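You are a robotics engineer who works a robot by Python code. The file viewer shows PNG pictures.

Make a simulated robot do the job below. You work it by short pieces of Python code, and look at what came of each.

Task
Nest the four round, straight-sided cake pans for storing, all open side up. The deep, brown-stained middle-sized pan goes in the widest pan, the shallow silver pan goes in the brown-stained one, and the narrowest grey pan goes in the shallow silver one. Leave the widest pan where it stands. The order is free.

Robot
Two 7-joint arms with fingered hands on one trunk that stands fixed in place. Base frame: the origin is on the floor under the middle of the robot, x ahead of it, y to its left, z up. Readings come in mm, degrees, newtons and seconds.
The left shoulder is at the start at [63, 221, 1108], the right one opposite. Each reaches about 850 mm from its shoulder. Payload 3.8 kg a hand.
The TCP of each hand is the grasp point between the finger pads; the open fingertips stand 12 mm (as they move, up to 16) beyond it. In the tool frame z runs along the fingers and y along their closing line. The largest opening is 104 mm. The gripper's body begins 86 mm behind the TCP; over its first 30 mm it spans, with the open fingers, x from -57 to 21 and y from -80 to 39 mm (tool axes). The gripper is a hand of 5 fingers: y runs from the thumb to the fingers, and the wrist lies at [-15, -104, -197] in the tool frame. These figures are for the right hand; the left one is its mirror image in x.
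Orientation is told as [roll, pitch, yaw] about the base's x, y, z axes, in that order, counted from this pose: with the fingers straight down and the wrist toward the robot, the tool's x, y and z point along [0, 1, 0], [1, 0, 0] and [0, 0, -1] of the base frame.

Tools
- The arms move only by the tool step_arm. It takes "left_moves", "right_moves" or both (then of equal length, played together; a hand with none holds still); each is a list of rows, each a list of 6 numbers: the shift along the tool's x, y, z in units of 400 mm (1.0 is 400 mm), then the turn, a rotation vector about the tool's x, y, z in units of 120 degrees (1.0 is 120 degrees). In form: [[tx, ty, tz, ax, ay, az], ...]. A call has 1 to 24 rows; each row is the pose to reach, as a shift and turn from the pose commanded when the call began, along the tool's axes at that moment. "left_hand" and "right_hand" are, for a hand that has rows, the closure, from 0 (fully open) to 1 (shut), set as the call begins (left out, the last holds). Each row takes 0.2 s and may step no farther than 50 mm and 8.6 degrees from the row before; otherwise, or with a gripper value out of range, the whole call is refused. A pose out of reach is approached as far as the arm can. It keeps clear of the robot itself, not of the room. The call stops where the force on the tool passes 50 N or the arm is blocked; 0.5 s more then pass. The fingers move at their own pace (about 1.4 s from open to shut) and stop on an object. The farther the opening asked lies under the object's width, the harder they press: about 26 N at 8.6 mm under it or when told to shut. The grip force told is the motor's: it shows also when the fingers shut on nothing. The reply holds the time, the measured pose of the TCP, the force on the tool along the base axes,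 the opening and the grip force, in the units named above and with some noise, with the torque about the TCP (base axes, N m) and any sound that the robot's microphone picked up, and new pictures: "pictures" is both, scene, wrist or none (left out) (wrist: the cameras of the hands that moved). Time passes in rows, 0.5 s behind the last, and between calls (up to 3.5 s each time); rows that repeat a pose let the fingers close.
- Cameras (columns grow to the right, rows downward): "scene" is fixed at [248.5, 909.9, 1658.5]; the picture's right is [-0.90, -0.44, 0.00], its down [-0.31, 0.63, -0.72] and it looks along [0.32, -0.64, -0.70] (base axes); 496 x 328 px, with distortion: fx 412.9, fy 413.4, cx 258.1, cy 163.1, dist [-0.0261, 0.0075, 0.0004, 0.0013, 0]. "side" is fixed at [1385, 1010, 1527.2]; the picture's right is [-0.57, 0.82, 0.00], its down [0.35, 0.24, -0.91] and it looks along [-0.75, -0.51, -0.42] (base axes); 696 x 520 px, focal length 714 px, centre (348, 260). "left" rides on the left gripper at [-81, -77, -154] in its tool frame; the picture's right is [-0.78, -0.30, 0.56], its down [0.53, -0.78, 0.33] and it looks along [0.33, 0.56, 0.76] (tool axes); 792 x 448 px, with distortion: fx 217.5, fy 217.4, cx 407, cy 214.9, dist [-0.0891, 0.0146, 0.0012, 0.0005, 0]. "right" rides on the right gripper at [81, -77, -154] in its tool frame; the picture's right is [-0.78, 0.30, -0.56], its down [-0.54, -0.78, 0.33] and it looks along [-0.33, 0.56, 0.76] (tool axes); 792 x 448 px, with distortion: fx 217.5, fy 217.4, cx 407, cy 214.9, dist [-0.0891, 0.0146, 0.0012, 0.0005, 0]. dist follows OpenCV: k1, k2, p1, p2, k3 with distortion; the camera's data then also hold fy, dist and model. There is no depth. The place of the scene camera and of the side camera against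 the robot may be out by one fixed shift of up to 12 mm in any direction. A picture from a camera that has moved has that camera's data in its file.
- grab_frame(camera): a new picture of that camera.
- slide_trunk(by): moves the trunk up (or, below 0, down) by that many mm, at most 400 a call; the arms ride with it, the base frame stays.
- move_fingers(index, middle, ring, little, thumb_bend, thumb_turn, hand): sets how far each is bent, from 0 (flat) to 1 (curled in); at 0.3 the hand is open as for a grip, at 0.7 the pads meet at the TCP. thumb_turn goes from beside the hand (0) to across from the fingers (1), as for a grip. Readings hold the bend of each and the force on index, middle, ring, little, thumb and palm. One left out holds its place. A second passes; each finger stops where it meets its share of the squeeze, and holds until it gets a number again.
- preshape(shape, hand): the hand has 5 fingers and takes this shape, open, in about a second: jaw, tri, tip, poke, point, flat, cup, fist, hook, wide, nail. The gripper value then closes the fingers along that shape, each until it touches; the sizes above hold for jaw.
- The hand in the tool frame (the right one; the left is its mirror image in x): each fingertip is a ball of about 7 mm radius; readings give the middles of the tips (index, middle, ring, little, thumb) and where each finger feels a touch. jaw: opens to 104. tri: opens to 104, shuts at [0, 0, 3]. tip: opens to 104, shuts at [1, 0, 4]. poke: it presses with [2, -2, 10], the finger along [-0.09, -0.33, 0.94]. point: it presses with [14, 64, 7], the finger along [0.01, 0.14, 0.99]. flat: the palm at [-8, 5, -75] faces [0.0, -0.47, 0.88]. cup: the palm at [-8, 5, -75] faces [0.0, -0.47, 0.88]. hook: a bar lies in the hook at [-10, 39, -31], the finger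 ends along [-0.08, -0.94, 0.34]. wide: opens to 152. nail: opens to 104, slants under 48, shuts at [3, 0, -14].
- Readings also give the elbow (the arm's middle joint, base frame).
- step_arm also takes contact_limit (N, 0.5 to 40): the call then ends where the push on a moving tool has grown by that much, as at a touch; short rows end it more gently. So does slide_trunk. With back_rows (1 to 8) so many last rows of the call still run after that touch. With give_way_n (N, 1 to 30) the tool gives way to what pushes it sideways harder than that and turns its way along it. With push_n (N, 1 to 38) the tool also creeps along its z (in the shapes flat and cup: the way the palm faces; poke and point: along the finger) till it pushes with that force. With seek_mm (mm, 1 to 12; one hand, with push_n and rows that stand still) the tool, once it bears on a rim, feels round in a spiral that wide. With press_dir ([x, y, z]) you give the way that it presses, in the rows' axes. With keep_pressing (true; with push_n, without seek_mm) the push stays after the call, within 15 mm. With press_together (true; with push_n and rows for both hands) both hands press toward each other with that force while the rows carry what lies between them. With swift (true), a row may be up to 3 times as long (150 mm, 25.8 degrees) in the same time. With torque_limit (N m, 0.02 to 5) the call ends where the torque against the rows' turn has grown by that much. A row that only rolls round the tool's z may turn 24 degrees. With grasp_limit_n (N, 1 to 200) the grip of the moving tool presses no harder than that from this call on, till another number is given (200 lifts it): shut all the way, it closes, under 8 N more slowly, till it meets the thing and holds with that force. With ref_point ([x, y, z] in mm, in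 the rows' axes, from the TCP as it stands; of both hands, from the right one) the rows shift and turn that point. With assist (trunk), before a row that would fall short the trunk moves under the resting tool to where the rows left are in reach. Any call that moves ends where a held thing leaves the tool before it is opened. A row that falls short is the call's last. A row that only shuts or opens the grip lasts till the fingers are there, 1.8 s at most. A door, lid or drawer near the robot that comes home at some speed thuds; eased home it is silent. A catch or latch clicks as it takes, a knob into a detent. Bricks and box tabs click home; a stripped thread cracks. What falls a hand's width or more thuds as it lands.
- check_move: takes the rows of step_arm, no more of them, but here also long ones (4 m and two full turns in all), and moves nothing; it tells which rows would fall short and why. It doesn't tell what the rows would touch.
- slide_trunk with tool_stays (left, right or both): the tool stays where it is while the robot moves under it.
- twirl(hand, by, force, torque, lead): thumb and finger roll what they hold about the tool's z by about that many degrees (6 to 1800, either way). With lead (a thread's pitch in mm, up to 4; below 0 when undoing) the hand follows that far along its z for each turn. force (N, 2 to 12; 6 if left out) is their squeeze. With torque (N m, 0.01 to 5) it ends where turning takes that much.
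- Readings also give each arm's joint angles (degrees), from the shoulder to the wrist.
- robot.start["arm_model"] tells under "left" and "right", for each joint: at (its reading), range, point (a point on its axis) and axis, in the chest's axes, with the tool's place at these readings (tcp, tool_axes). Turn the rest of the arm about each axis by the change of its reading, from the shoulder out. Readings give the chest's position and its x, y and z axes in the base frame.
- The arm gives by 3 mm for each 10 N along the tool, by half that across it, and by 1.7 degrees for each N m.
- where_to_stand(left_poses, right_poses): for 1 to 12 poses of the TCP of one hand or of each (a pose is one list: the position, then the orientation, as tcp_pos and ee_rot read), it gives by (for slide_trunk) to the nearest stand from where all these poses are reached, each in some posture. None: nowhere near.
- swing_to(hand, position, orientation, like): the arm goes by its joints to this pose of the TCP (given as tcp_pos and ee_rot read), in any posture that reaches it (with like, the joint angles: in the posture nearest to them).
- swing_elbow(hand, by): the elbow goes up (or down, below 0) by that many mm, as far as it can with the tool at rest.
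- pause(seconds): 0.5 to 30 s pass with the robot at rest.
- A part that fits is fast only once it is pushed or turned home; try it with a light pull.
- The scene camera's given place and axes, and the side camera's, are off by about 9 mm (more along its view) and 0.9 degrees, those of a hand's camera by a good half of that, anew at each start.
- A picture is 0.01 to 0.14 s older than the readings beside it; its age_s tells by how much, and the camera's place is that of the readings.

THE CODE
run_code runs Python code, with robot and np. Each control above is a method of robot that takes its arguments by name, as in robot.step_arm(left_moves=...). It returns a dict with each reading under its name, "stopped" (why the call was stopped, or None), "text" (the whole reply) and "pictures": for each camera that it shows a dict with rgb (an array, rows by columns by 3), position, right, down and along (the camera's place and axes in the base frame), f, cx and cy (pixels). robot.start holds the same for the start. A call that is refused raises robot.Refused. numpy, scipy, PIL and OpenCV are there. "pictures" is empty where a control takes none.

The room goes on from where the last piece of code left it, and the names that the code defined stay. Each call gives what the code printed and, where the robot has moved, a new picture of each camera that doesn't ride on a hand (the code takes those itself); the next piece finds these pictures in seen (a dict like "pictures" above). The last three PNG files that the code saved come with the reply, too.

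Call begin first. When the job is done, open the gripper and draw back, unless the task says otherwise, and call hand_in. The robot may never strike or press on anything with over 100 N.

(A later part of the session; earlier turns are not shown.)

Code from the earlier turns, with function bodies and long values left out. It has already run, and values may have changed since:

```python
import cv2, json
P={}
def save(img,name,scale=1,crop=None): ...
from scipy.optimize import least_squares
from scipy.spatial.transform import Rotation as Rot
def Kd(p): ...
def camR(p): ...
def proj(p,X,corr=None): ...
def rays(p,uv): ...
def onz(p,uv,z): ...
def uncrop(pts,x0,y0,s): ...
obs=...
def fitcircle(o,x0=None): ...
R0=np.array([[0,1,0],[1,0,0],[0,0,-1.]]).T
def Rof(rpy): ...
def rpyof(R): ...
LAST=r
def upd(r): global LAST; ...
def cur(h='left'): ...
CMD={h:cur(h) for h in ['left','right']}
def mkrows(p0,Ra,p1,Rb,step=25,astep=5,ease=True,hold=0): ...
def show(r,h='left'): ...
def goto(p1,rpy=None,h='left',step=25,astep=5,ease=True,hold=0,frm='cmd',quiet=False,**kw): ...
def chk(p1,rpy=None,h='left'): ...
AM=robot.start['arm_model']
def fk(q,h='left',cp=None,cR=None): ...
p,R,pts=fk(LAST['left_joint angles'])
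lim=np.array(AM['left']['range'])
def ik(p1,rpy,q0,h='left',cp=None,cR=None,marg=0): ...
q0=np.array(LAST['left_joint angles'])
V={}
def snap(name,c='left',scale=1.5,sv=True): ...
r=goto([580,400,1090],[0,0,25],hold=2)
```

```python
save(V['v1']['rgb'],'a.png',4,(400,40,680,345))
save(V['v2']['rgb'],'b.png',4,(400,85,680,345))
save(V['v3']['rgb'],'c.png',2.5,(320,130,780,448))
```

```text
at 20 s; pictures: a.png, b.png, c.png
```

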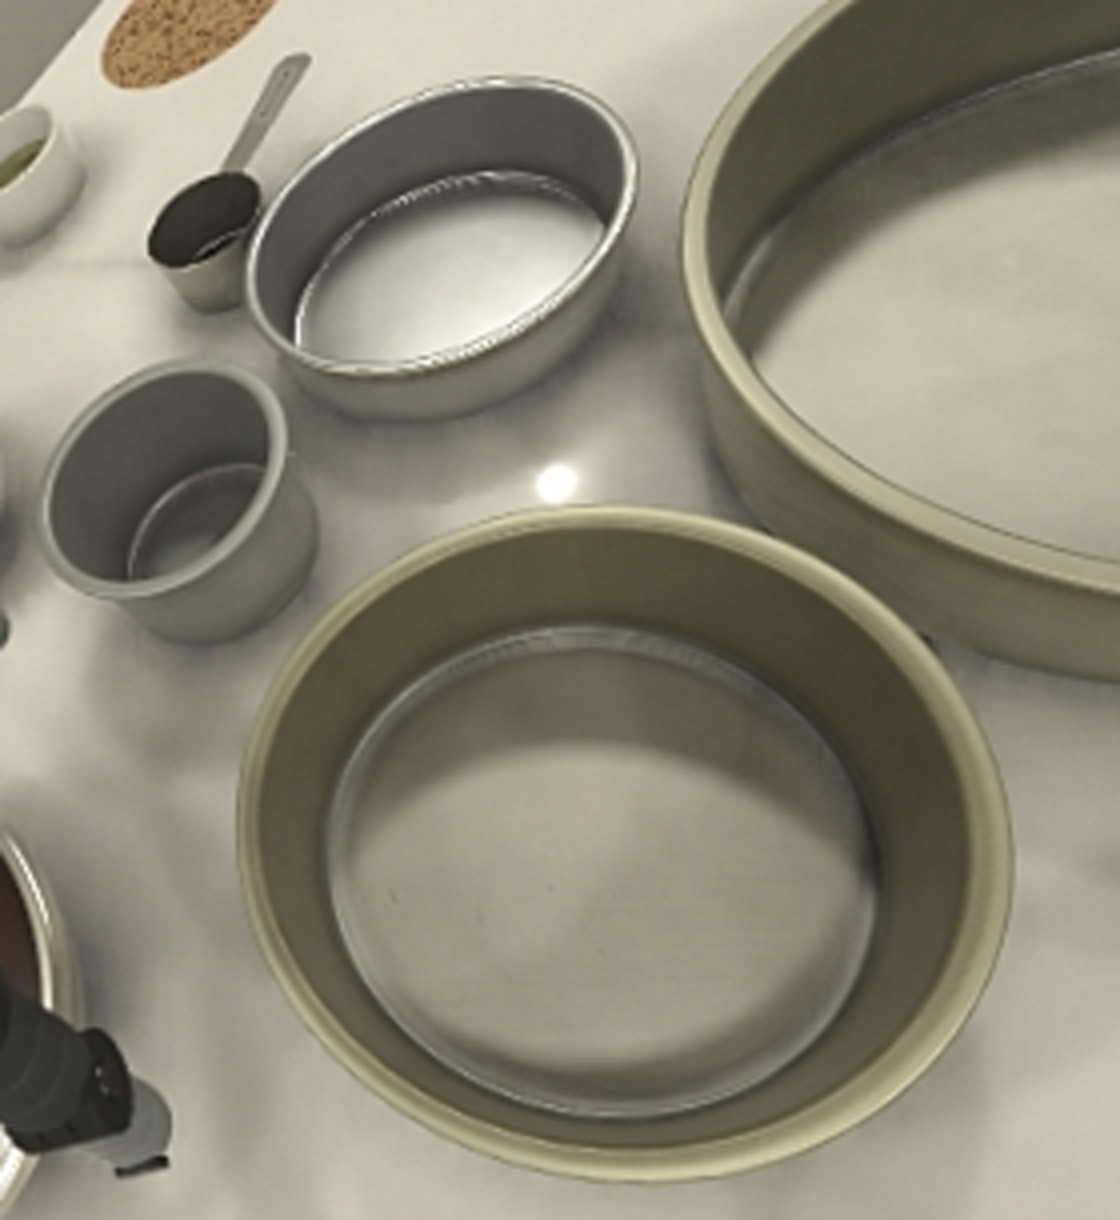

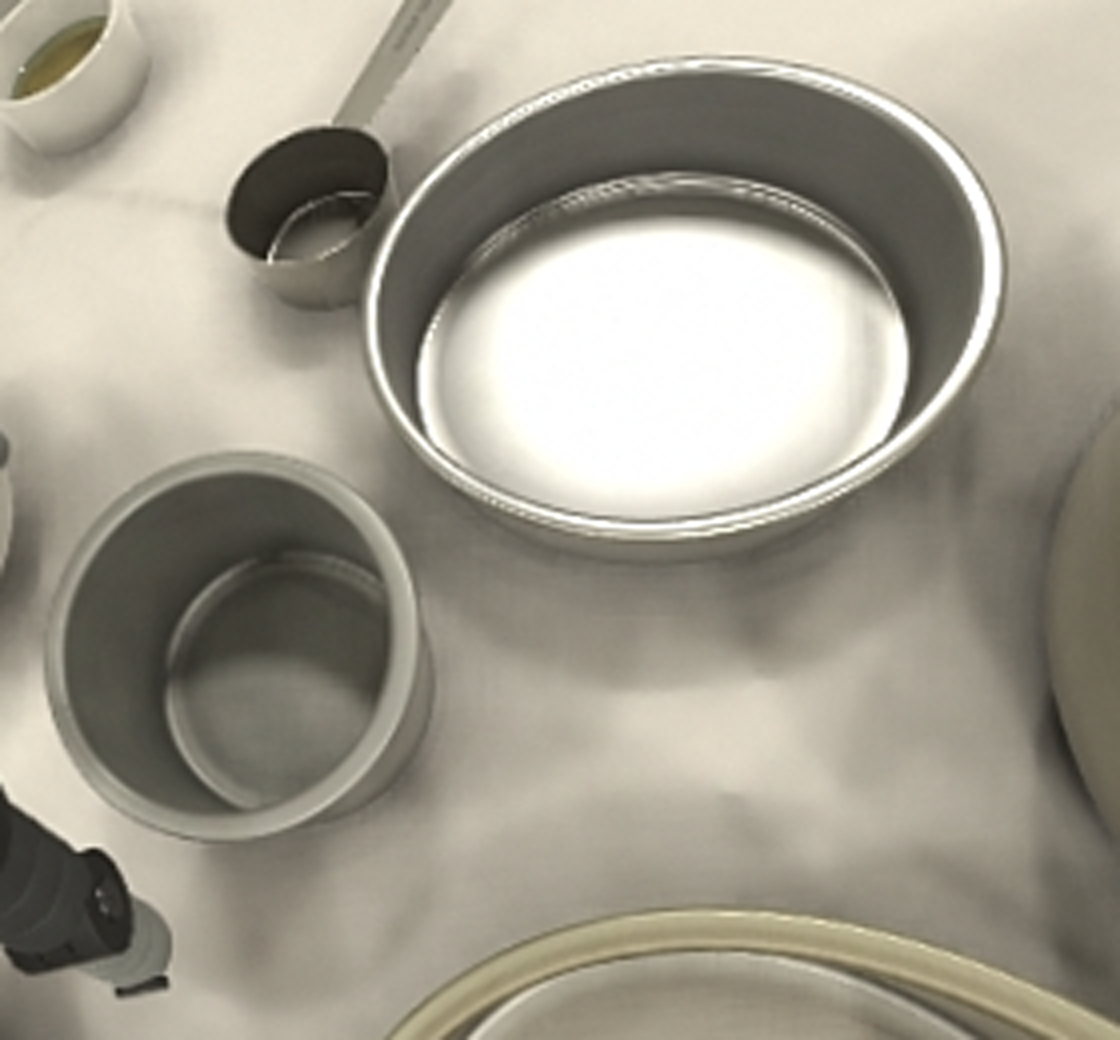

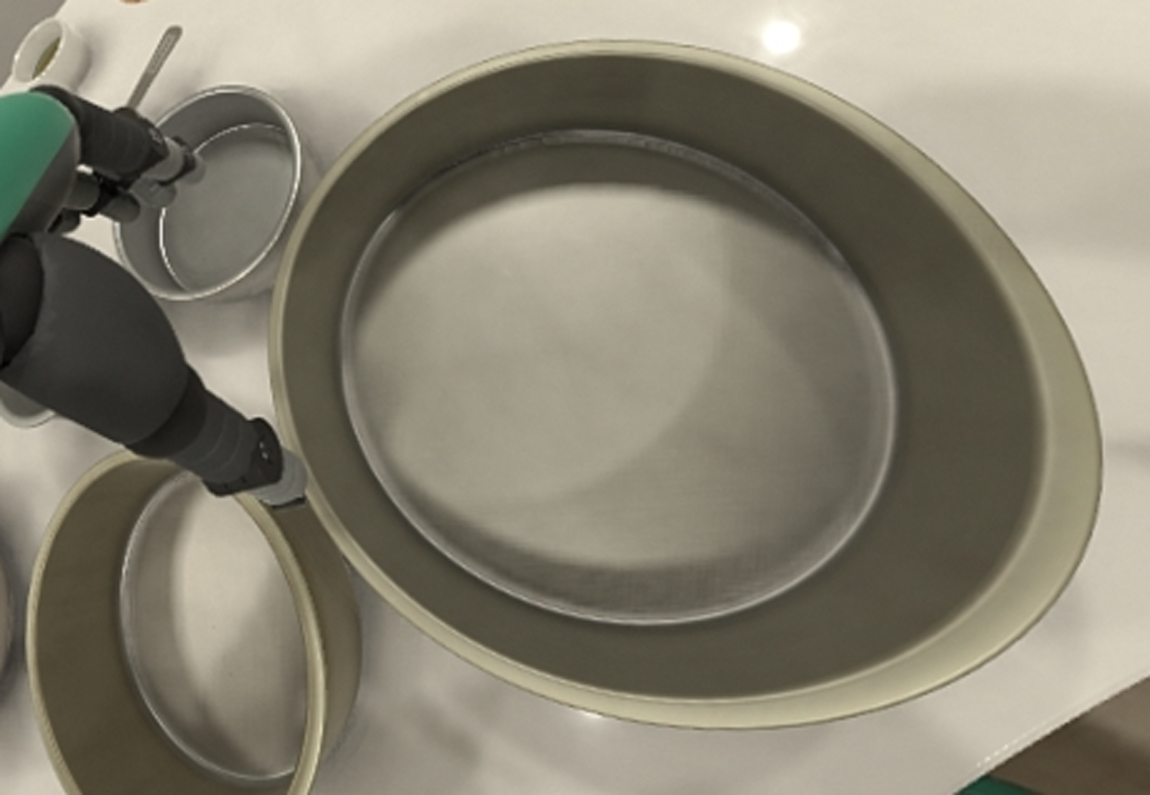

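```python
V['v0']=P['left']; V['sc']=P['scene']; V['sd']=P['side']; V['r0']=P['right']
A=lambda p:uncrop(p,400,40,4); Bc=lambda p:uncrop(p,400,85,4); C=lambda p:uncrop(p,320,130,2.5)
# (pan, view, kind, pts) kind: +1 outer silhouette, -1 inner, 0 middle of the bead
OB=[('B','v1',1,A([(237,830),(600,504),(1014,880),(645,1182),(350,570),(850,578),(330,1040),(900,1080),(270,650),(960,700),(480,1148),(780,1158)])),
('B','v1',-1,A([(263,820),(600,529),(968,860),(640,1146)])),
('S','v1',1,A([(246,275),(505,75),(639,170),(370,379),(330,147),(560,303)])),
('G','v1',1,A([(40,520),(195,358),(290,425),(115,600),(95,402),(240,540)])),
('G','v1',-1,A([(52,510),(195,371),(272,430),(120,581)])),
('W','v1',1,A([(680,250),(822,0),(745,412),(1000,585)])),
('W','v1',-1,A([(708,240),(790,412),(1000,537)])),
('S','v2',1,Bc([(363,320),(715,55),(1007,275),(640,541),(470,135),(920,110),(450,482),(900,463)])),
('S','v2',-1,Bc([(381,320),(715,74),(980,275),(640,519)])),
('G','v2',1,Bc([(45,655),(240,450),(420,630),(215,842),(110,505),(370,500),(95,787),(365,775)])),
('G','v2',-1,Bc([(64,655),(240,472),(390,630),(215,811)])),
('B','v2',1,Bc([(715,907),(500,958),(1000,978)])),
('W','v3',1,C([(271,350),(615,40),(1102,465),(735,729),(380,120),(900,135),(400,612),(1000,652),(1030,290),(560,703)])),
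('W','v3',-1,C([(287,350),(615,55),(1040,440),(710,697)])),
('B','v3',1,C([(27,640),(328,680),(70,490)])),
('S','v3',1,C([(235,85),(303,160),(190,301)])),
]
for k in obs:
    for c,nm in {'side':'sd','scene':'sc','left':'v0','right':'r0'}.items():
        if c in obs[k]: OB.append((k,nm,0,obs[k][c]))
camof=lambda v:{'sc':1,'sd':2,'r0':3}.get(v,0)
def corrected(p,c):
    R=camR(p); q=dict(p)
    q['position']=np.array(p['position'])+R.T@c[:3]
    R2=Rot.from_rotvec(np.radians(c[3:6])).as_matrix()@R
    q['right'],q['down'],q['along']=R2
    return q
def ringdist(p,uv,q):
    # signed distance (outside +) of the rays from the level circle q=(x,y,z,R)
    v=rays(p,uv); X=onz(p,uv,q[2]); d=X[:,:2]-q[:2]; rr=np.linalg.norm(d,axis=1)
    n=np.c_[d/rr[:,None],np.zeros(len(d))]; t=np.c_[-n[:,1],n[:,0],np.zeros(len(d))]
    m=np.cross(v,t); m/=np.linalg.norm(m,axis=1)[:,None]
    return (rr-q[3])*np.abs((m*n).sum(1))
names=['W','B','S','G']
x0=np.r_[[587,312,977,131,3],[427,512,977,93,3],[698,526,955,79,2],[580,646,978,55,3],np.zeros(24)]
def resid(x):
    r=[]; cc=x[20:].reshape(4,6)
    for k,v,kind,uv in OB:
        q=x[5*names.index(k):][:5]
        r+=list((ringdist(corrected(V[v],cc[camof(v)]),uv,q)-kind*q[4])/(0.7 if kind else 1.5))
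    for i,(a,b) in enumerate([(3,.35),(7,.6),(7,.6),(3,.35)]): r+=list(cc[i,:3]/a)+list(cc[i,3:]/b)
    return np.array(r)
s=least_squares(resid,x0); X=s.x
cov=np.linalg.inv(s.jac.T@s.jac); sd=np.sqrt(np.diag(cov))
for i,k in enumerate(names): print(k,X[5*i:5*i+5].round(1),sd[5*i:5*i+5].round(1))
CC=X[20:].reshape(4,6); print(CC.round(2)); print(np.std(s.fun),np.abs(s.fun).max())
PAN={k:X[5*i:5*i+5].copy() for i,k in enumerate(names)}
# floors
for k,v,uv in [('B','v1',A([(328,860),(590,622),(878,890),(620,1119)])),('W','v3',C([(341,365),(590,128),(897,410),(640,626)])),('S','v2',Bc([(417,380),(680,172),(911,350)])),('G','v2',Bc([(166,680),(300,550),(240,808)]))]:
    p=corrected(V[v],CC[0]); q=PAN[k]
    s2=least_squares(lambda w:ringdist(p,uv,np.r_[q[:2],w]),[905,q[3]-4]); print(k,'floor z,R',s2.x.round(1),s2.fun.round(1))
    s2=least_squares(lambda w:ringdist(p,uv,np.r_[q[:2],w,q[3]-q[4]]),[905]); print(k,'floor z',s2.x.round(1),s2.fun.round(1))
```

```text
W [588.  304.8 981.9 132.    4. ] [1.4 1.3 2.3 0.2 0.2]
B [431.4 504.4 984.   93.5   4.3] [1.3 1.3 2.3 0.2 0.2]
S [700.8 516.4 957.7  79.4   2.7] [1.4 1.3 2.3 0.2 0.2]
G [588.  634.7 983.6  55.1   3.4] [1.3 1.3 2.3 0.2 0.2]
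[[  1.49   2.6    0.85   0.23   0.06   0.16]
 [ -2.55 -12.64   7.04  -0.13   0.06   0.3 ]
 [ -8.36   3.99   0.74  -0.39   0.4   -0.11]
 [  2.41   0.44  -1.19   0.55   0.09  -0.33]]
1.245845667229128 8.289055337903507
B floor z,R [912.8  86.9] [-0.9  0.7 -0.5  0.7]
B floor z [905.7] [-1.1  1.5 -1.3 -1.1]
W floor z,R [917.5 122.7] [-0.2  0.4 -0.7  0.6]
W floor z [903.9] [-0.1  1.8 -1.6 -1.2]
S floor z,R [913.7  72.3] [ 0.9 -0.  -0.9]
S floor z [905.2] [-1.6  1.8 -3.4]
G floor z,R [910.9  49.6] [ 0.2 -0.3  0.1]
G floor z [905.4] [ 0.7 -0.5 -1.4]
at 20 s; pictures: none, as the robot has not moved
```

```python
s=least_squares(resid,X,loss='soft_l1'); X=s.x
for i,k in enumerate(names): print(k,X[5*i:5*i+5].round(1))
CC=X[20:].reshape(4,6); print(CC.round(2))
PAN={k:X[5*i:5*i+5].copy() for i,k in enumerate(names)}
i=0
for k,v,kind,uv in OB:
    e=s.fun[i:i+len(uv)]; i+=len(uv)
    if np.abs(e).max()>2.5: print(k,v,kind,e.round(1))
YAW=25
def tcp_for(xy,off,z,yaw=None):
    R=Rof([0,0,YAW if yaw is None else yaw]); d=R@np.array([off[0],off[1],0.])
    return np.array([xy[0]-d[0],xy[1]-d[1],z])
tB=tcp_for(PAN['B'][:2],(5,1),1030); print(tB)
r=goto([tB[0],tB[1],1080],[0,0,YAW])
r=goto(tB,hold=2); print(r['left_joint angles'],r['left_elbow'],r['left_fingertips']); snap('v4')
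```

```text
W [588.5 304.3 983.4 131.8   3.9]
B [431.3 503.4 983.9  93.5   4. ]
S [701.1 516.1 958.9  79.4   2.8]
G [588.3 634.4 984.3  55.1   3.5]
[[ 9.700e-01  2.770e+00  5.300e-01  1.300e-01 -3.000e-02  2.800e-01]
 [-1.360e+00 -1.426e+01  5.630e+00 -1.000e-01  1.300e-01  2.600e-01]
 [-6.730e+00  1.930e+00  2.900e-01 -3.300e-01  5.000e-01 -2.900e-01]
 [ 3.060e+00  6.900e-01 -9.400e-01  3.300e-01  1.000e-02 -2.300e-01]]
B v1 1 [ 0.1 -0.3  0.9  0.6  8.3 -0.  -2.6 -1.9 10.2 -1.4 -0.6  0.2]
S v1 1 [-0.3 -0.5 -0.1  1.5 -3.5 -1.5]
W v1 1 [-0.1  1.3  0.7  6.4]
W v3 1 [-0.9 -0.1  0.1  0.1 -0.6 -0.  -0.1 -0.  -3.6  0.4]
B v0 0 [ 0.2  0.4  0.5  0.6 -0.3 -2.1 -4.1  0.1]
[ 432.53077742  498.42749724 1030.        ]
t 23.0 stop None pos [433.2, 498.8, 1078.6] rot [0.0, 0.2, 25.1] F [0.1, -0.8, -0.2] T [0.0, 0.0, 0.0] gap 99.2 grip 0.0 ff [0.0, 0.1, 0.0, 0.1, 0.0, 0.1]
   >> left joints allow a turn about the tool's z of: [120.0, -50.0]
t 24.4 stop None pos [433.1, 499.4, 1029.7] rot [0.0, 0.2, 25.1] F [0.0, 0.7, -0.4] T [0.01, -0.04, 0.0] gap 99.2 grip 0.1 ff [0.0, 0.0, 0.0, 0.0, 0.0, 0.0]
   >> left joints allow a turn about the tool's z of: [170.0, -160.0]
[-19.1, 75.3, 58.6, 115.1, 67.2, -90.6, 33.2] [50.2, 508.6, 1059.2] [[-5.5, 58.9, 2.9], [10.5, 59.3, 4.5], [27.9, 60.0, -0.4], [43.0, 57.0, -19.2], [0.8, -60.1, 0.7]]
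at 24 s; pictures: scene, side, v4.png
```

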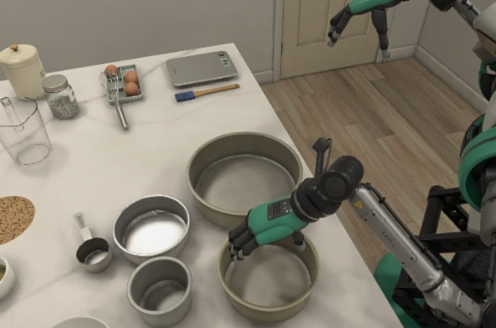

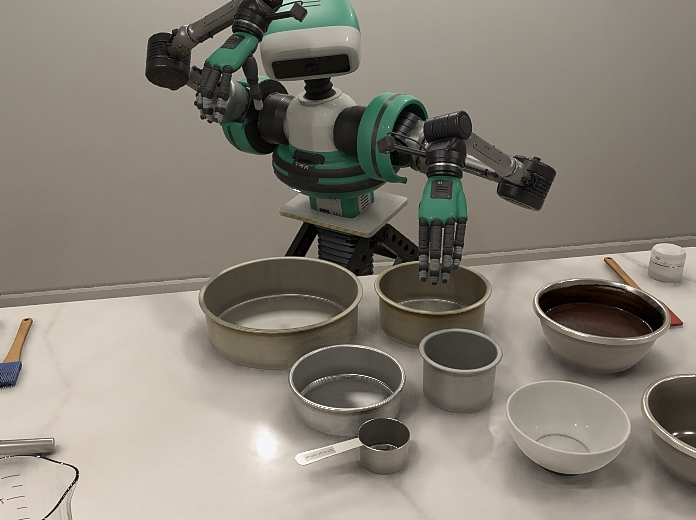

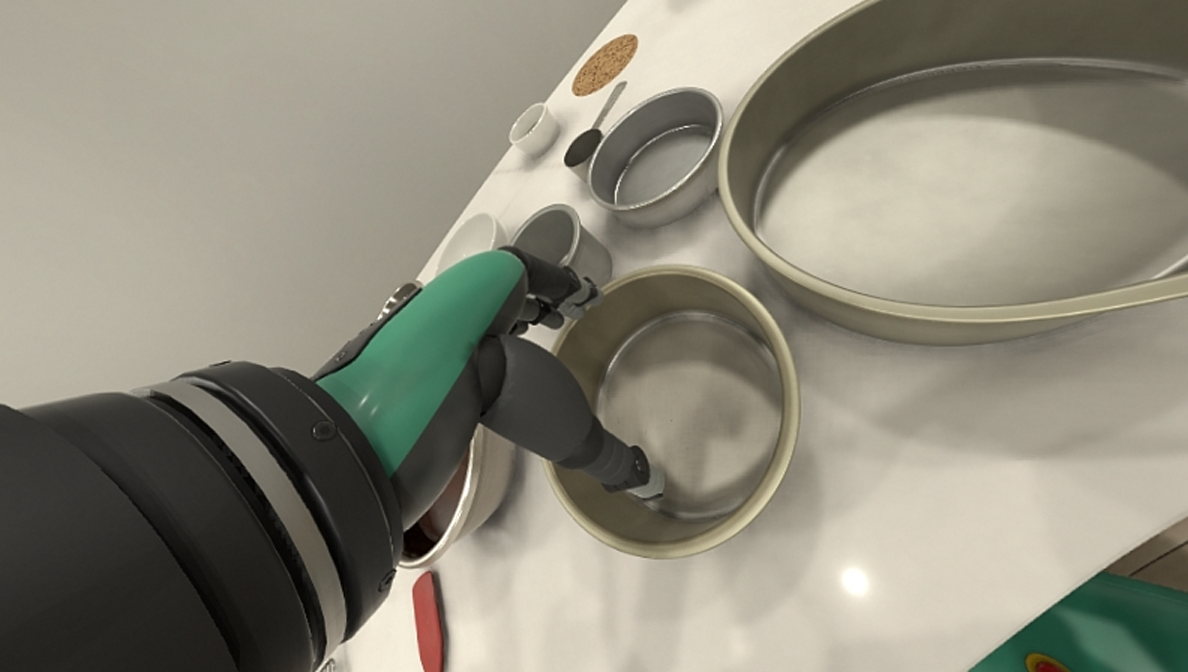

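```python
r=goto([tB[0],tB[1],945],step=6,ease=False,contact_limit=4)
if r['stopped'] is None:
    r=goto([tB[0],tB[1],912],step=1.5,ease=False,contact_limit=2.5)
print(r['left_fingertips'],r['left_elbow'],r['chest position'])
zt=r['left_tcp_pos'][2]
r=goto([tB[0],tB[1],zt+20],step=6,hold=2)
snap('v5')
```

```text
t 28.5 stop None pos [433.3, 500.1, 942.8] rot [0.0, 0.2, 25.1] F [-0.2, 0.4, 0.1] T [-0.03, -0.01, 0.01] gap 99.2 grip 0.1 ff [0.0, 0.1, 0.0, 0.1, 0.0, 0.0]
   >> left joints allow a turn about the tool's z of: [190.0, -160.0]
t 32.1 stop stopped in row 15 (left hand): the force on the tool changed by as much as was asked; the commanded pose now lies on the row's line, as far along as the tool got pos [434.3, 498.8, 924.5] rot [-0.1, -0.1, 25.1] F [0.3, 0.9, 1.3] T [0.02, -0.06, 0.02] gap 99.2 grip 0.1 ff [0.0, 1.1, 0.0, 0.0, 0.0, 0.0]
   >> left_touch: [-, [9.1, 61.8, 11.1], -, -, -]
   >> left joints allow a turn about the tool's z of: [190.0, -140.0]
   >> stopped in row 15 (left hand): the force on the tool changed by as much as was asked; the commanded pose now lies on the row's line, as far along as the tool got
[[-5.5, 58.9, 2.9], [10.5, 59.3, 4.5], [27.9, 60.0, -0.4], [43.0, 57.0, -19.2], [0.8, -60.1, 0.7]] [19.7, 496.8, 1023.4] [23.8, 0.3, 1116.2]
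t 33.7 stop None pos [429.8, 498.9, 945.7] rot [0.0, 0.2, 25.0] F [-0.8, -0.4, 0.0] T [0.0, 0.0, -0.02] gap 99.2 grip 0.0 ff [0.0, 0.1, 0.1, 0.1, 0.0, 0.0]
   >> left joints allow a turn about the tool's z of: [190.0, -160.0]
at 34 s; pictures: scene, side, v5.png
```

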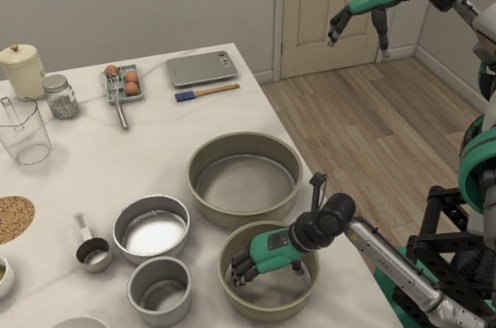

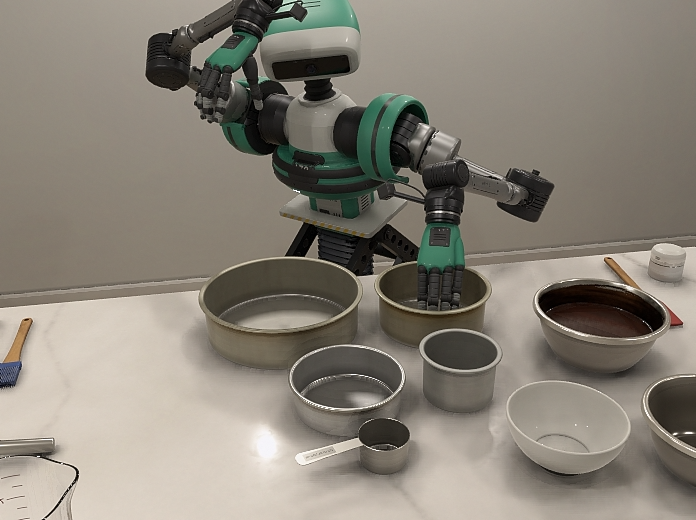

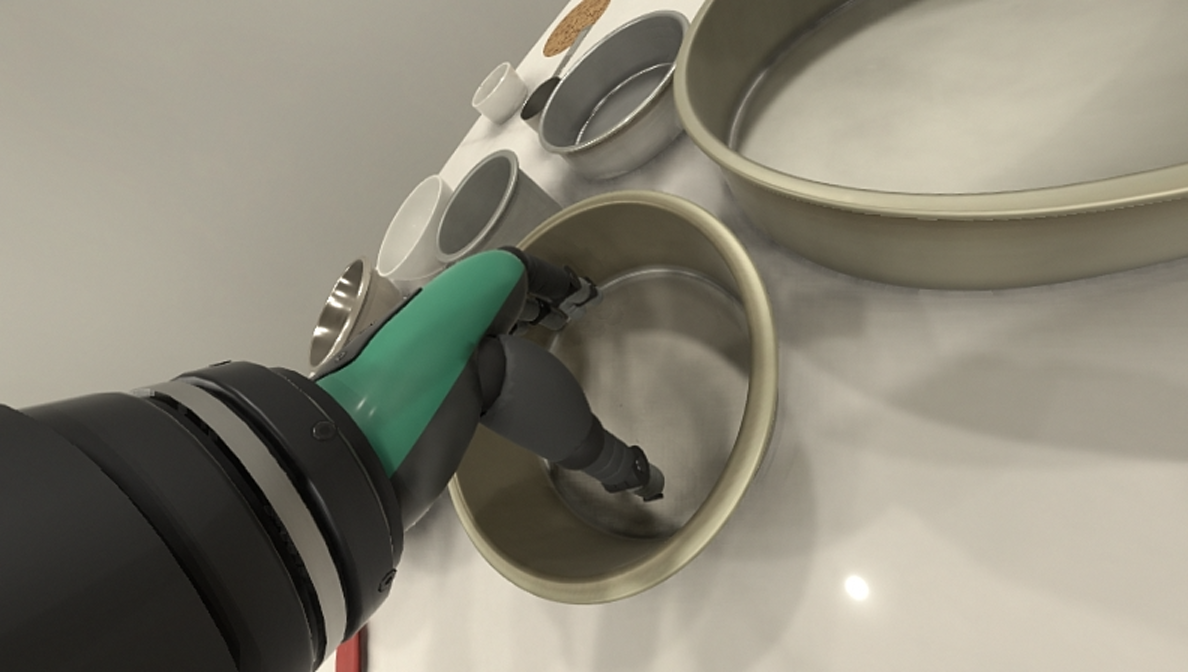

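```python
def fing(**kw):
    r=upd(robot.move_fingers(hand='left',**kw)); show(r); print('   bend',r['left_bend'],'tips',r['left_fingertips']); return r
CMD['left']=cur()
r=goto([tB[0],tB[1],946],hold=2)
r=fing(index=0.22,middle=0.23,ring=0.23,little=0.25,thumb_bend=0.15,thumb_turn=1.0)
r=fing(index=0.18,middle=0.2,ring=0.2,thumb_bend=0.0)
snap('v6')
```

```text
t 34.4 stop None pos [434.8, 498.0, 946.4] rot [0.0, 0.2, 25.0] F [0.1, -0.2, 0.3] T [-0.04, 0.04, 0.02] gap 99.2 grip 0.1 ff [0.1, 0.1, 0.0, 0.0, 0.0, 0.0]
   >> left joints allow a turn about the tool's z of: [190.0, -160.0]
t 35.3 stop None pos [434.8, 498.1, 946.1] rot [0.0, 0.2, 25.0] F [-0.1, 0.2, -0.3] T [-0.04, 0.0, -0.03] gap 125.5 grip 0.1 ff [0.0, 0.0, 0.1, 0.0, 0.1, 0.1]
   bend [0.22, 0.23, 0.23, 0.26, 0.12, 0.96] tips [[-6.9, 68.8, -1.9], [11.4, 71.3, 2.4], [27.9, 69.8, -3.7], [45.4, 58.9, -21.1], [-0.9, -72.5, -3.2]]
t 36.5 stop None pos [434.1, 498.1, 945.3] rot [0.0, 0.3, 25.0] F [-0.6, -0.4, 0.3] T [-0.02, 0.04, -0.01] gap 137.4 grip 2.5 ff [2.7, 0.0, 0.0, 0.0, 2.0, 0.0]
   >> left_touch: [[-11.8, 82.7, -3.1], -, -, -, [-4.0, -86.8, -4.9]]
   bend [0.18, 0.2, 0.2, 0.27, 0.01, 0.98] tips [[-7.5, 77.0, -6.2], [11.3, 75.4, 1.0], [29.2, 74.2, -4.6], [43.9, 58.4, -20.3], [-0.9, -76.9, -6.3]]
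at 37 s; pictures: scene, side, v6.png
```

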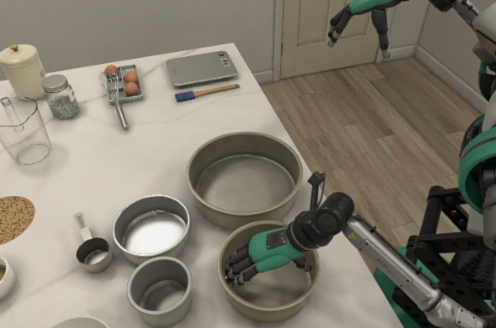

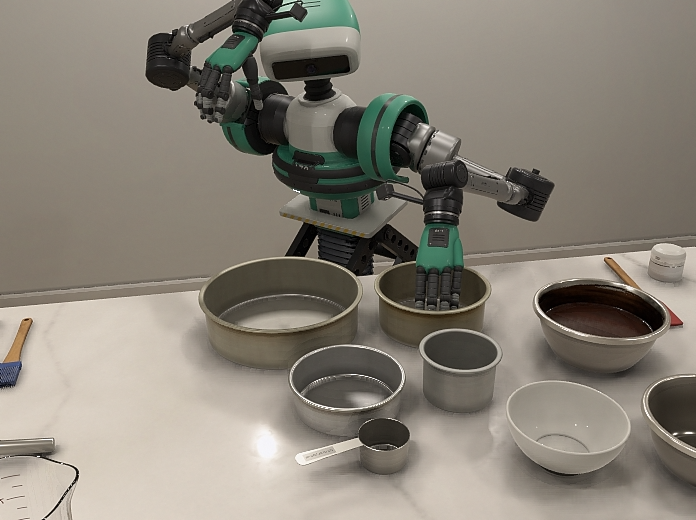

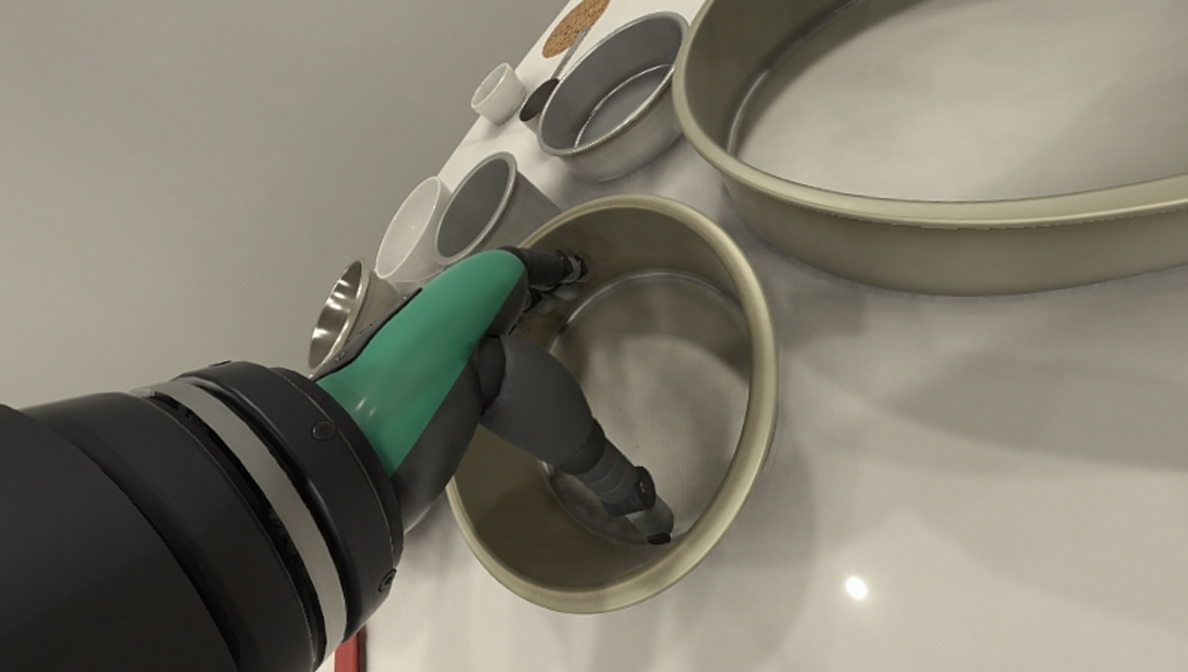

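```python
r=fing(index=0.15,middle=0.17,ring=0.17)
r=fing(index=0.12,middle=0.14,ring=0.14)
snap('v6')
```

```text
t 37.8 stop None pos [434.3, 497.9, 945.5] rot [0.0, 0.2, 25.0] F [-0.4, -1.5, 0.3] T [0.01, 0.06, -0.04] gap 139.1 grip 1.4 ff [0.3, 1.5, 0.1, 0.1, 0.9, 0.0]
   >> left_touch: [-, [14.9, 87.6, -3.5], -, -, [14.0, -83.7, -4.8]]
   bend [0.16, 0.17, 0.17, 0.27, 0.0, 1.0] tips [[-9.8, 77.9, -6.5], [10.1, 81.1, -2.5], [30.7, 78.0, -8.1], [45.1, 58.8, -20.6], [17.5, -74.3, -7.3]]
t 38.7 stop None pos [434.1, 497.9, 945.8] rot [0.1, 0.6, 25.2] F [-0.2, -1.5, 0.2] T [-0.06, 0.28, 0.06] gap 139.1 grip 6.5 ff [1.6, 5.2, 0.1, 0.1, 5.9, 0.0]
   >> left_touch: [[-13.6, 90.4, -7.2], [5.8, 94.9, -4.9], -, -, [30.3, -74.7, -6.1]]
   bend [0.12, 0.12, 0.14, 0.27, 0.07, 1.0] tips [[-9.6, 82.4, -10.9], [10.1, 89.2, -5.8], [30.2, 82.0, -10.3], [45.1, 58.8, -20.6], [31.4, -65.6, -9.1]]
at 39 s; pictures: scene, side, v6.png
```

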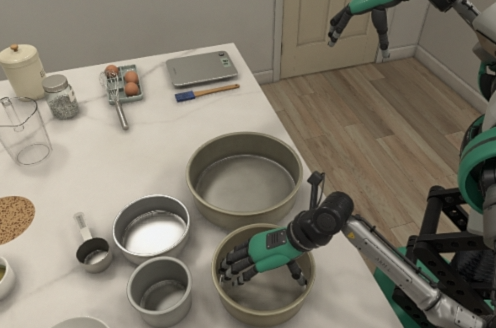

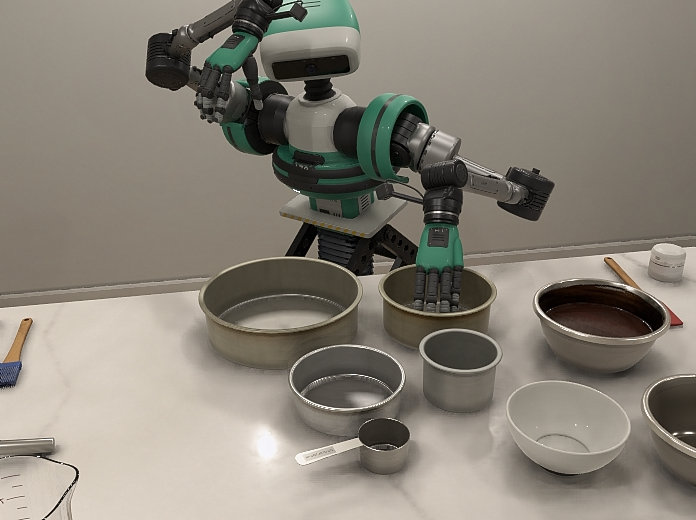

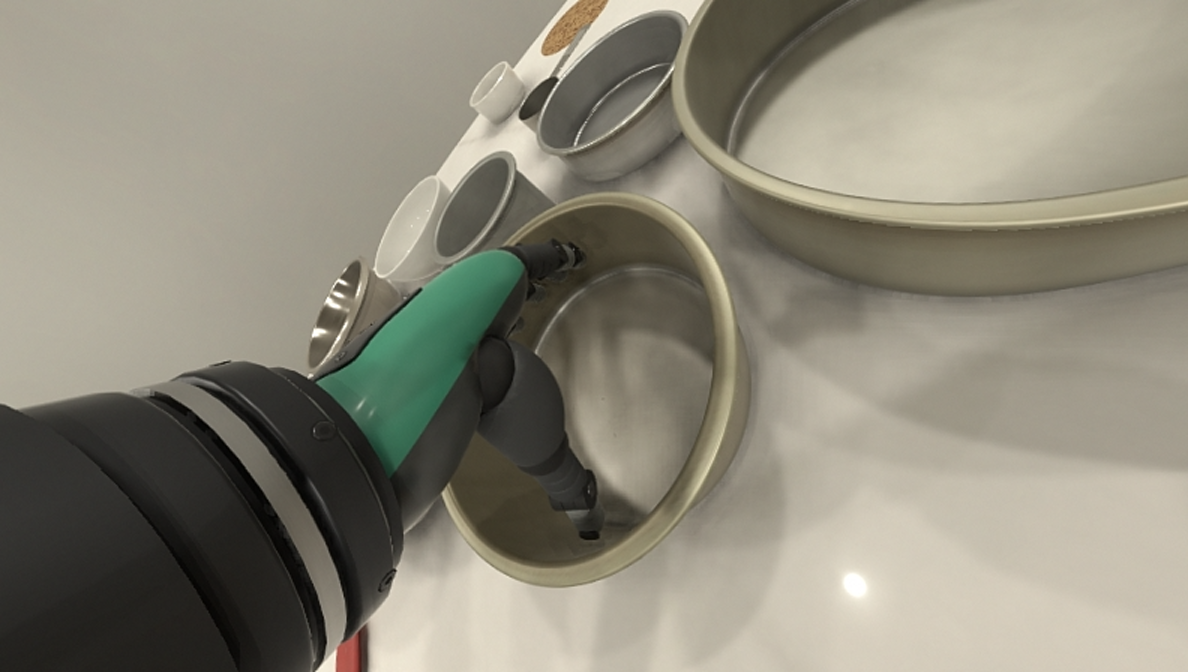

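```python
r=upd(robot.pause(seconds=1.5)); show(r); print('   bend',r['left_bend'],'tips',r['left_fingertips'])
snap('v6',scale=1,sv=False); save(V['v6']['rgb'],'a.png',3,(260,100,560,420))
```

```text
t 40.2 stop None pos [434.0, 498.0, 945.7] rot [0.1, 0.7, 25.2] F [-1.1, -0.7, -0.5] T [-0.09, 0.23, 0.06] gap 139.1 grip 6.8 ff [1.7, 5.0, 0.0, 0.0, 6.1, 0.0]
   >> left_touch: [[-14.4, 90.6, -8.2], [6.0, 95.1, -6.2], -, -, [30.3, -74.1, -6.0]]
   bend [0.12, 0.12, 0.14, 0.27, 0.07, 1.0] tips [[-9.6, 82.4, -10.9], [9.2, 88.6, -5.9], [30.2, 82.0, -10.3], [45.1, 58.8, -20.6], [31.4, -65.6, -9.1]]
at 40 s; pictures: scene, side, a.png
```

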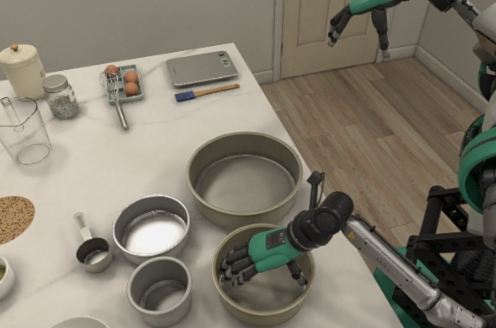

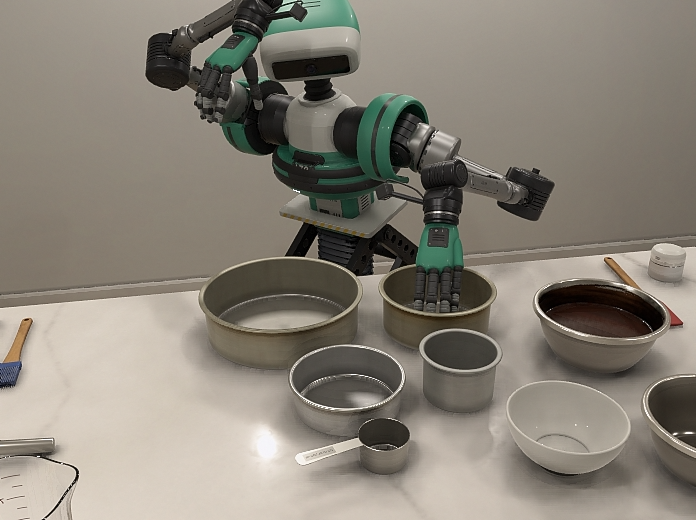

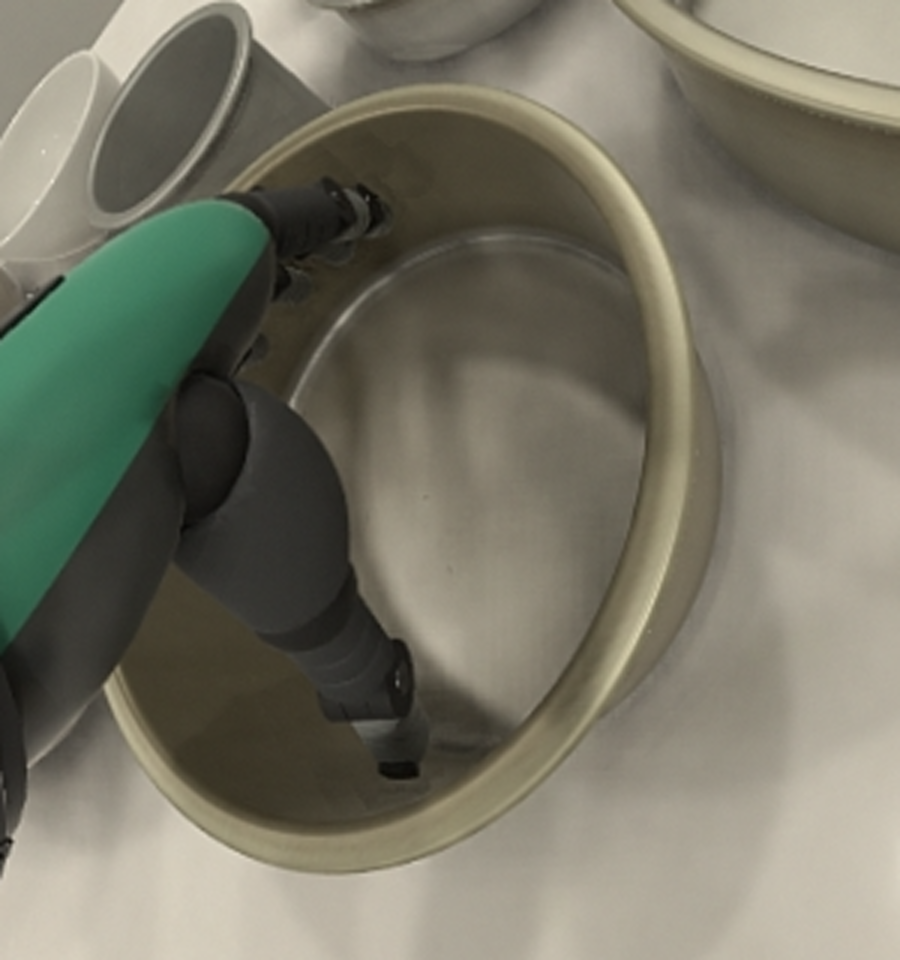

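```python
r=fing(ring=0.09,index=0.10)
r=fing(ring=0.06,index=0.08,middle=0.12)
r=upd(robot.pause(seconds=1.0)); show(r); print('   bend',r['left_bend'],'tips',r['left_fingertips'])
```

```text
t 41.5 stop None pos [433.6, 498.3, 946.9] rot [0.0, -0.1, 25.0] F [1.4, -0.1, 0.6] T [0.05, -0.08, -0.05] gap 139.3 grip 4.3 ff [0.7, 0.0, 3.0, 0.0, 4.7, 0.0]
   >> left_touch: [[-13.7, 89.6, -6.5], -, [33.8, 93.2, -9.6], -, [32.0, -76.9, -5.9]]
   bend [0.14, 0.15, 0.1, 0.27, 0.08, 1.0] tips [[-9.6, 81.0, -9.5], [11.9, 84.7, -3.7], [29.9, 85.5, -12.7], [45.1, 58.8, -20.6], [33.5, -67.2, -9.5]]
t 43.5 stop None pos [433.6, 498.6, 947.2] rot [0.0, 0.3, 25.0] F [-0.4, 1.2, 0.4] T [0.02, 0.06, -0.07] gap 139.5 grip 5.9 ff [3.8, 0.1, 2.2, 0.0, 5.8, 0.0]
   >> left_touch: [[-15.2, 91.4, -9.6], -, [34.7, 95.5, -13.3], -, [31.8, -74.0, -4.5]]
   bend [0.11, 0.12, 0.08, 0.27, 0.19, 1.0] tips [[-9.4, 82.9, -10.8], [11.1, 89.0, -4.9], [31.1, 87.8, -16.1], [45.1, 58.8, -20.6], [32.5, -64.8, -8.1]]
t 44.5 stop None pos [433.8, 498.5, 946.7] rot [0.0, -0.1, 25.0] F [-0.8, 0.1, -1.0] T [0.02, -0.17, 0.0] gap 139.4 grip 5.9 ff [5.5, 0.0, 0.7, 0.0, 5.2, 0.1]
   >> left_touch: [[-13.6, 91.8, -10.0], -, [22.7, 100.5, -17.0], -, [40.7, -70.7, -8.0]]
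   bend [0.11, 0.12, 0.05, 0.27, 0.1, 1.0] tips [[-9.6, 83.9, -11.6], [11.1, 89.0, -4.9], [27.1, 92.0, -19.1], [45.1, 58.8, -20.6], [39.2, -62.3, -11.6]]
at 45 s; pictures: scene, side
```

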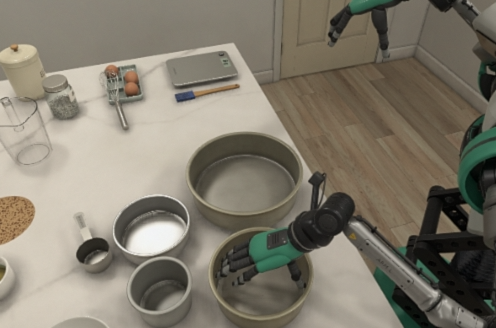

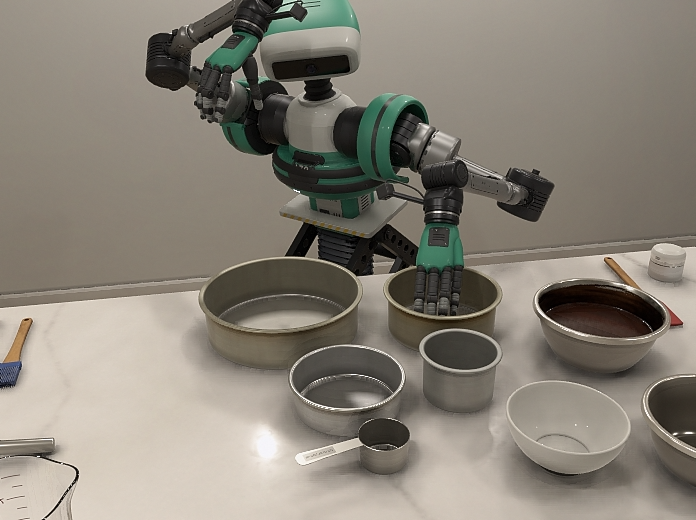

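```python
p0=CMD['left'][0].copy()
r=goto(p0+[0,0,8],step=1.5,ease=False,hold=4); print('   bend',r['left_bend'],'tips',r['left_fingertips'])
for i in range(2):
    r=upd(robot.pause(seconds=1.5)); show(r); print('   bend',r['left_bend'],'tips',r['left_fingertips'])
snap('v7',sv=False); save(V['v7']['rgb'],'a.png',3,(260,100,560,420))
```

```text
t 46.7 stop None pos [432.5, 498.7, 953.3] rot [0.0, 0.2, 25.1] F [-0.4, -0.6, -2.6] T [-0.06, 0.02, -0.02] gap 138.8 grip 7.6 ff [5.6, 0.0, 2.4, 0.0, 7.7, 0.1]
   >> left_touch: [[-13.7, 93.4, -11.5], -, [36.5, 99.6, -17.3], -, [37.5, -71.0, -6.7]]
   >> left joints allow a turn about the tool's z of: [190.0, -160.0]
   bend [0.09, 0.12, 0.05, 0.27, 0.12, 1.0] tips [[-9.1, 85.6, -13.5], [10.4, 87.7, -5.0], [31.5, 92.2, -18.6], [45.1, 58.8, -20.6], [35.3, -62.9, -9.4]]
t 48.2 stop None pos [432.5, 498.8, 953.3] rot [0.0, 0.2, 25.1] F [-1.0, 0.3, -1.9] T [-0.07, 0.0, 0.01] gap 138.8 grip 7.9 ff [5.6, 0.1, 2.1, 0.0, 7.5, 0.1]
   >> left_touch: [[-12.8, 92.2, -11.2], -, [35.8, 100.6, -16.9], -, [36.6, -70.9, -7.4]]
   bend [0.09, 0.12, 0.05, 0.27, 0.12, 1.0] tips [[-9.1, 85.6, -13.5], [10.4, 87.7, -5.0], [30.4, 92.8, -18.7], [45.1, 58.8, -20.6], [35.3, -62.9, -9.4]]
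t 49.7 stop None pos [432.5, 498.8, 953.3] rot [0.0, 0.2, 25.1] F [-0.2, -0.1, -2.2] T [-0.07, -0.01, 0.02] gap 138.8 grip 7.6 ff [5.7, 0.0, 2.3, 0.0, 7.7, 0.0]
   >> left_touch: [[-12.5, 92.8, -11.7], -, [35.5, 100.2, -17.3], -, [37.1, -70.8, -7.3]]
   bend [0.09, 0.12, 0.05, 0.27, 0.12, 1.0] tips [[-9.1, 85.6, -13.5], [10.4, 87.7, -5.0], [30.4, 92.8, -18.7], [45.1, 58.8, -20.6], [35.3, -62.9, -9.4]]
at 50 s; pictures: scene, side, a.png
```

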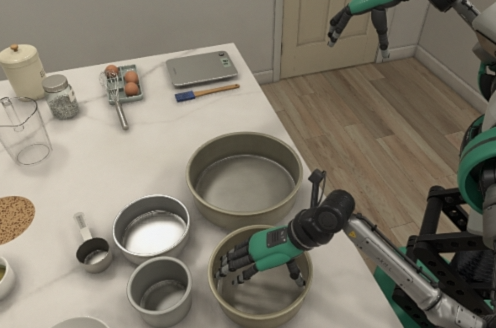

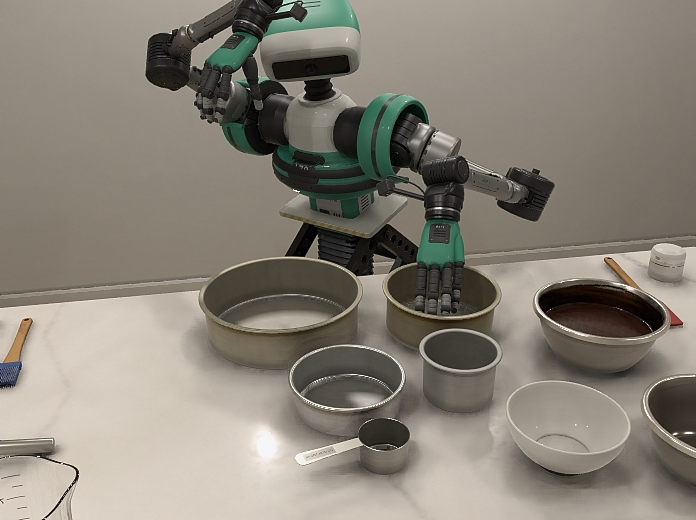

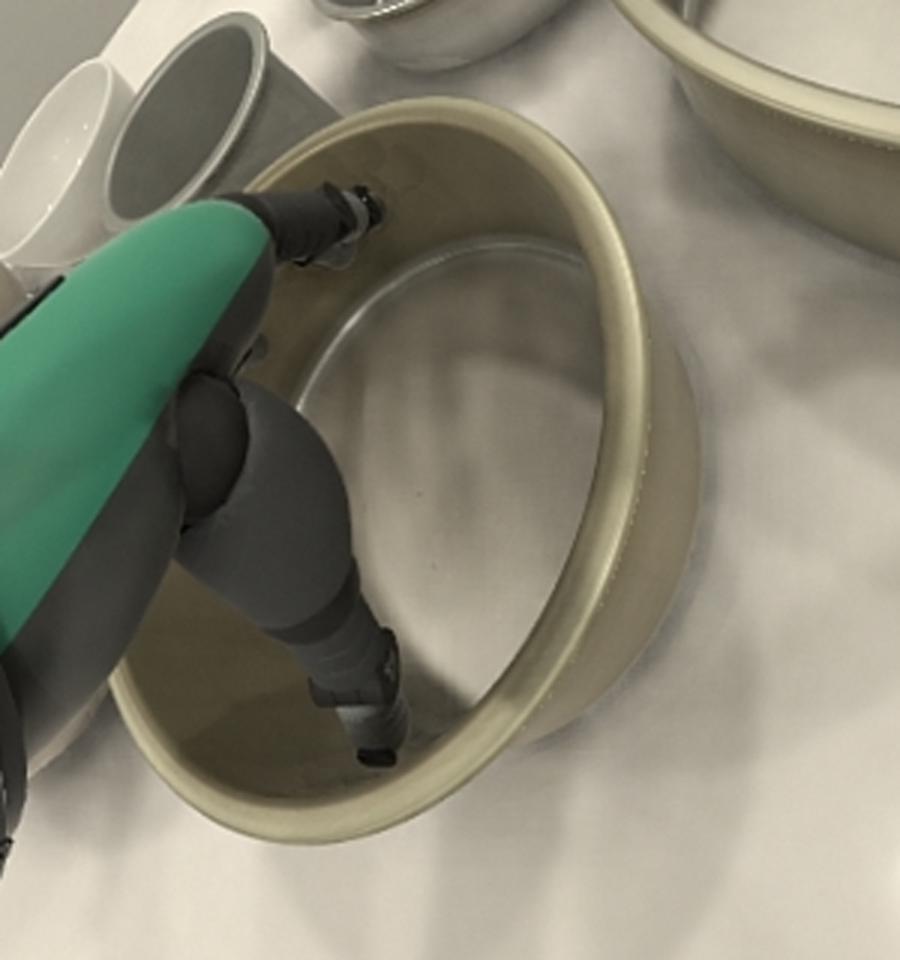

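```python
r=goto(p0+[0,0,20],step=3,hold=3); print('   bend',r['left_bend'],'tips',r['left_fingertips'])
snap('v8',sv=False)
r=upd(robot.pause(seconds=6)); show(r); print('   bend',r['left_bend'],'tips',r['left_fingertips'])
snap('v9',sv=False); save(V['v9']['rgb'],'a.png',3,(260,100,560,420))
def flow(a,b,box):
    g0=cv2.cvtColor(V[a]['rgb'],cv2.COLOR_RGB2GRAY).astype(np.float32); g1=cv2.cvtColor(V[b]['rgb'],cv2.COLOR_RGB2GRAY).astype(np.float32)
    x0,y0,x1,y1=box
    W=np.eye(2,3,dtype=np.float32)
    try:
        _,W=cv2.findTransformECC(g0[y0:y1,x0:x1],g1[y0:y1,x0:x1],W,cv2.MOTION_TRANSLATION)
    except Exception as e: return None
    return W[:,2].round(2)
print(flow('v8','v9',(380,120,470,170)),flow('v8','v9',(330,355,420,395)),flow('v8','v9',(440,200,480,300)))
print(flow('v7','v8',(380,120,470,170)),flow('v7','v8',(330,355,420,395)),flow('v7','v8',(440,200,480,300)))
```

```text
t 51.8 stop None pos [433.5, 498.8, 965.5] rot [0.0, 0.2, 25.1] F [0.6, 0.8, -2.8] T [-0.06, 0.0, -0.03] gap 138.8 grip 7.8 ff [5.6, 0.1, 2.2, 0.0, 7.7, 0.0]
   >> left_touch: [[-13.0, 92.6, -11.7], -, [35.9, 100.0, -16.9], -, [36.2, -71.4, -7.5]]
   >> left joints allow a turn about the tool's z of: [190.0, -160.0]
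   bend [0.09, 0.12, 0.05, 0.27, 0.12, 1.0] tips [[-9.1, 85.6, -13.5], [10.4, 87.7, -5.0], [30.4, 92.8, -18.7], [45.1, 58.8, -20.6], [35.3, -62.9, -9.4]]
t 57.8 stop None pos [433.5, 498.8, 965.4] rot [0.0, 0.2, 25.1] F [-0.1, 0.1, -2.0] T [-0.06, -0.01, 0.01] gap 138.9 grip 7.6 ff [6.5, 0.1, 1.7, 0.0, 7.9, 0.0]
   >> left_touch: [[-12.9, 94.2, -11.3], -, [32.5, 100.3, -17.6], -, [37.1, -70.1, -6.9]]
   bend [0.09, 0.12, 0.04, 0.27, 0.12, 1.0] tips [[-9.1, 85.6, -13.5], [10.4, 87.7, -5.0], [31.0, 93.1, -20.5], [45.1, 58.8, -20.6], [36.3, -61.2, -9.6]]
[-1.52 -0.25] [-0.99 -0.98] [-4.49 -1.03]
[2.8  2.29] [ 0.44 -0.24] [-0.07  0.24]
at 58 s; pictures: scene, side, a.png
```

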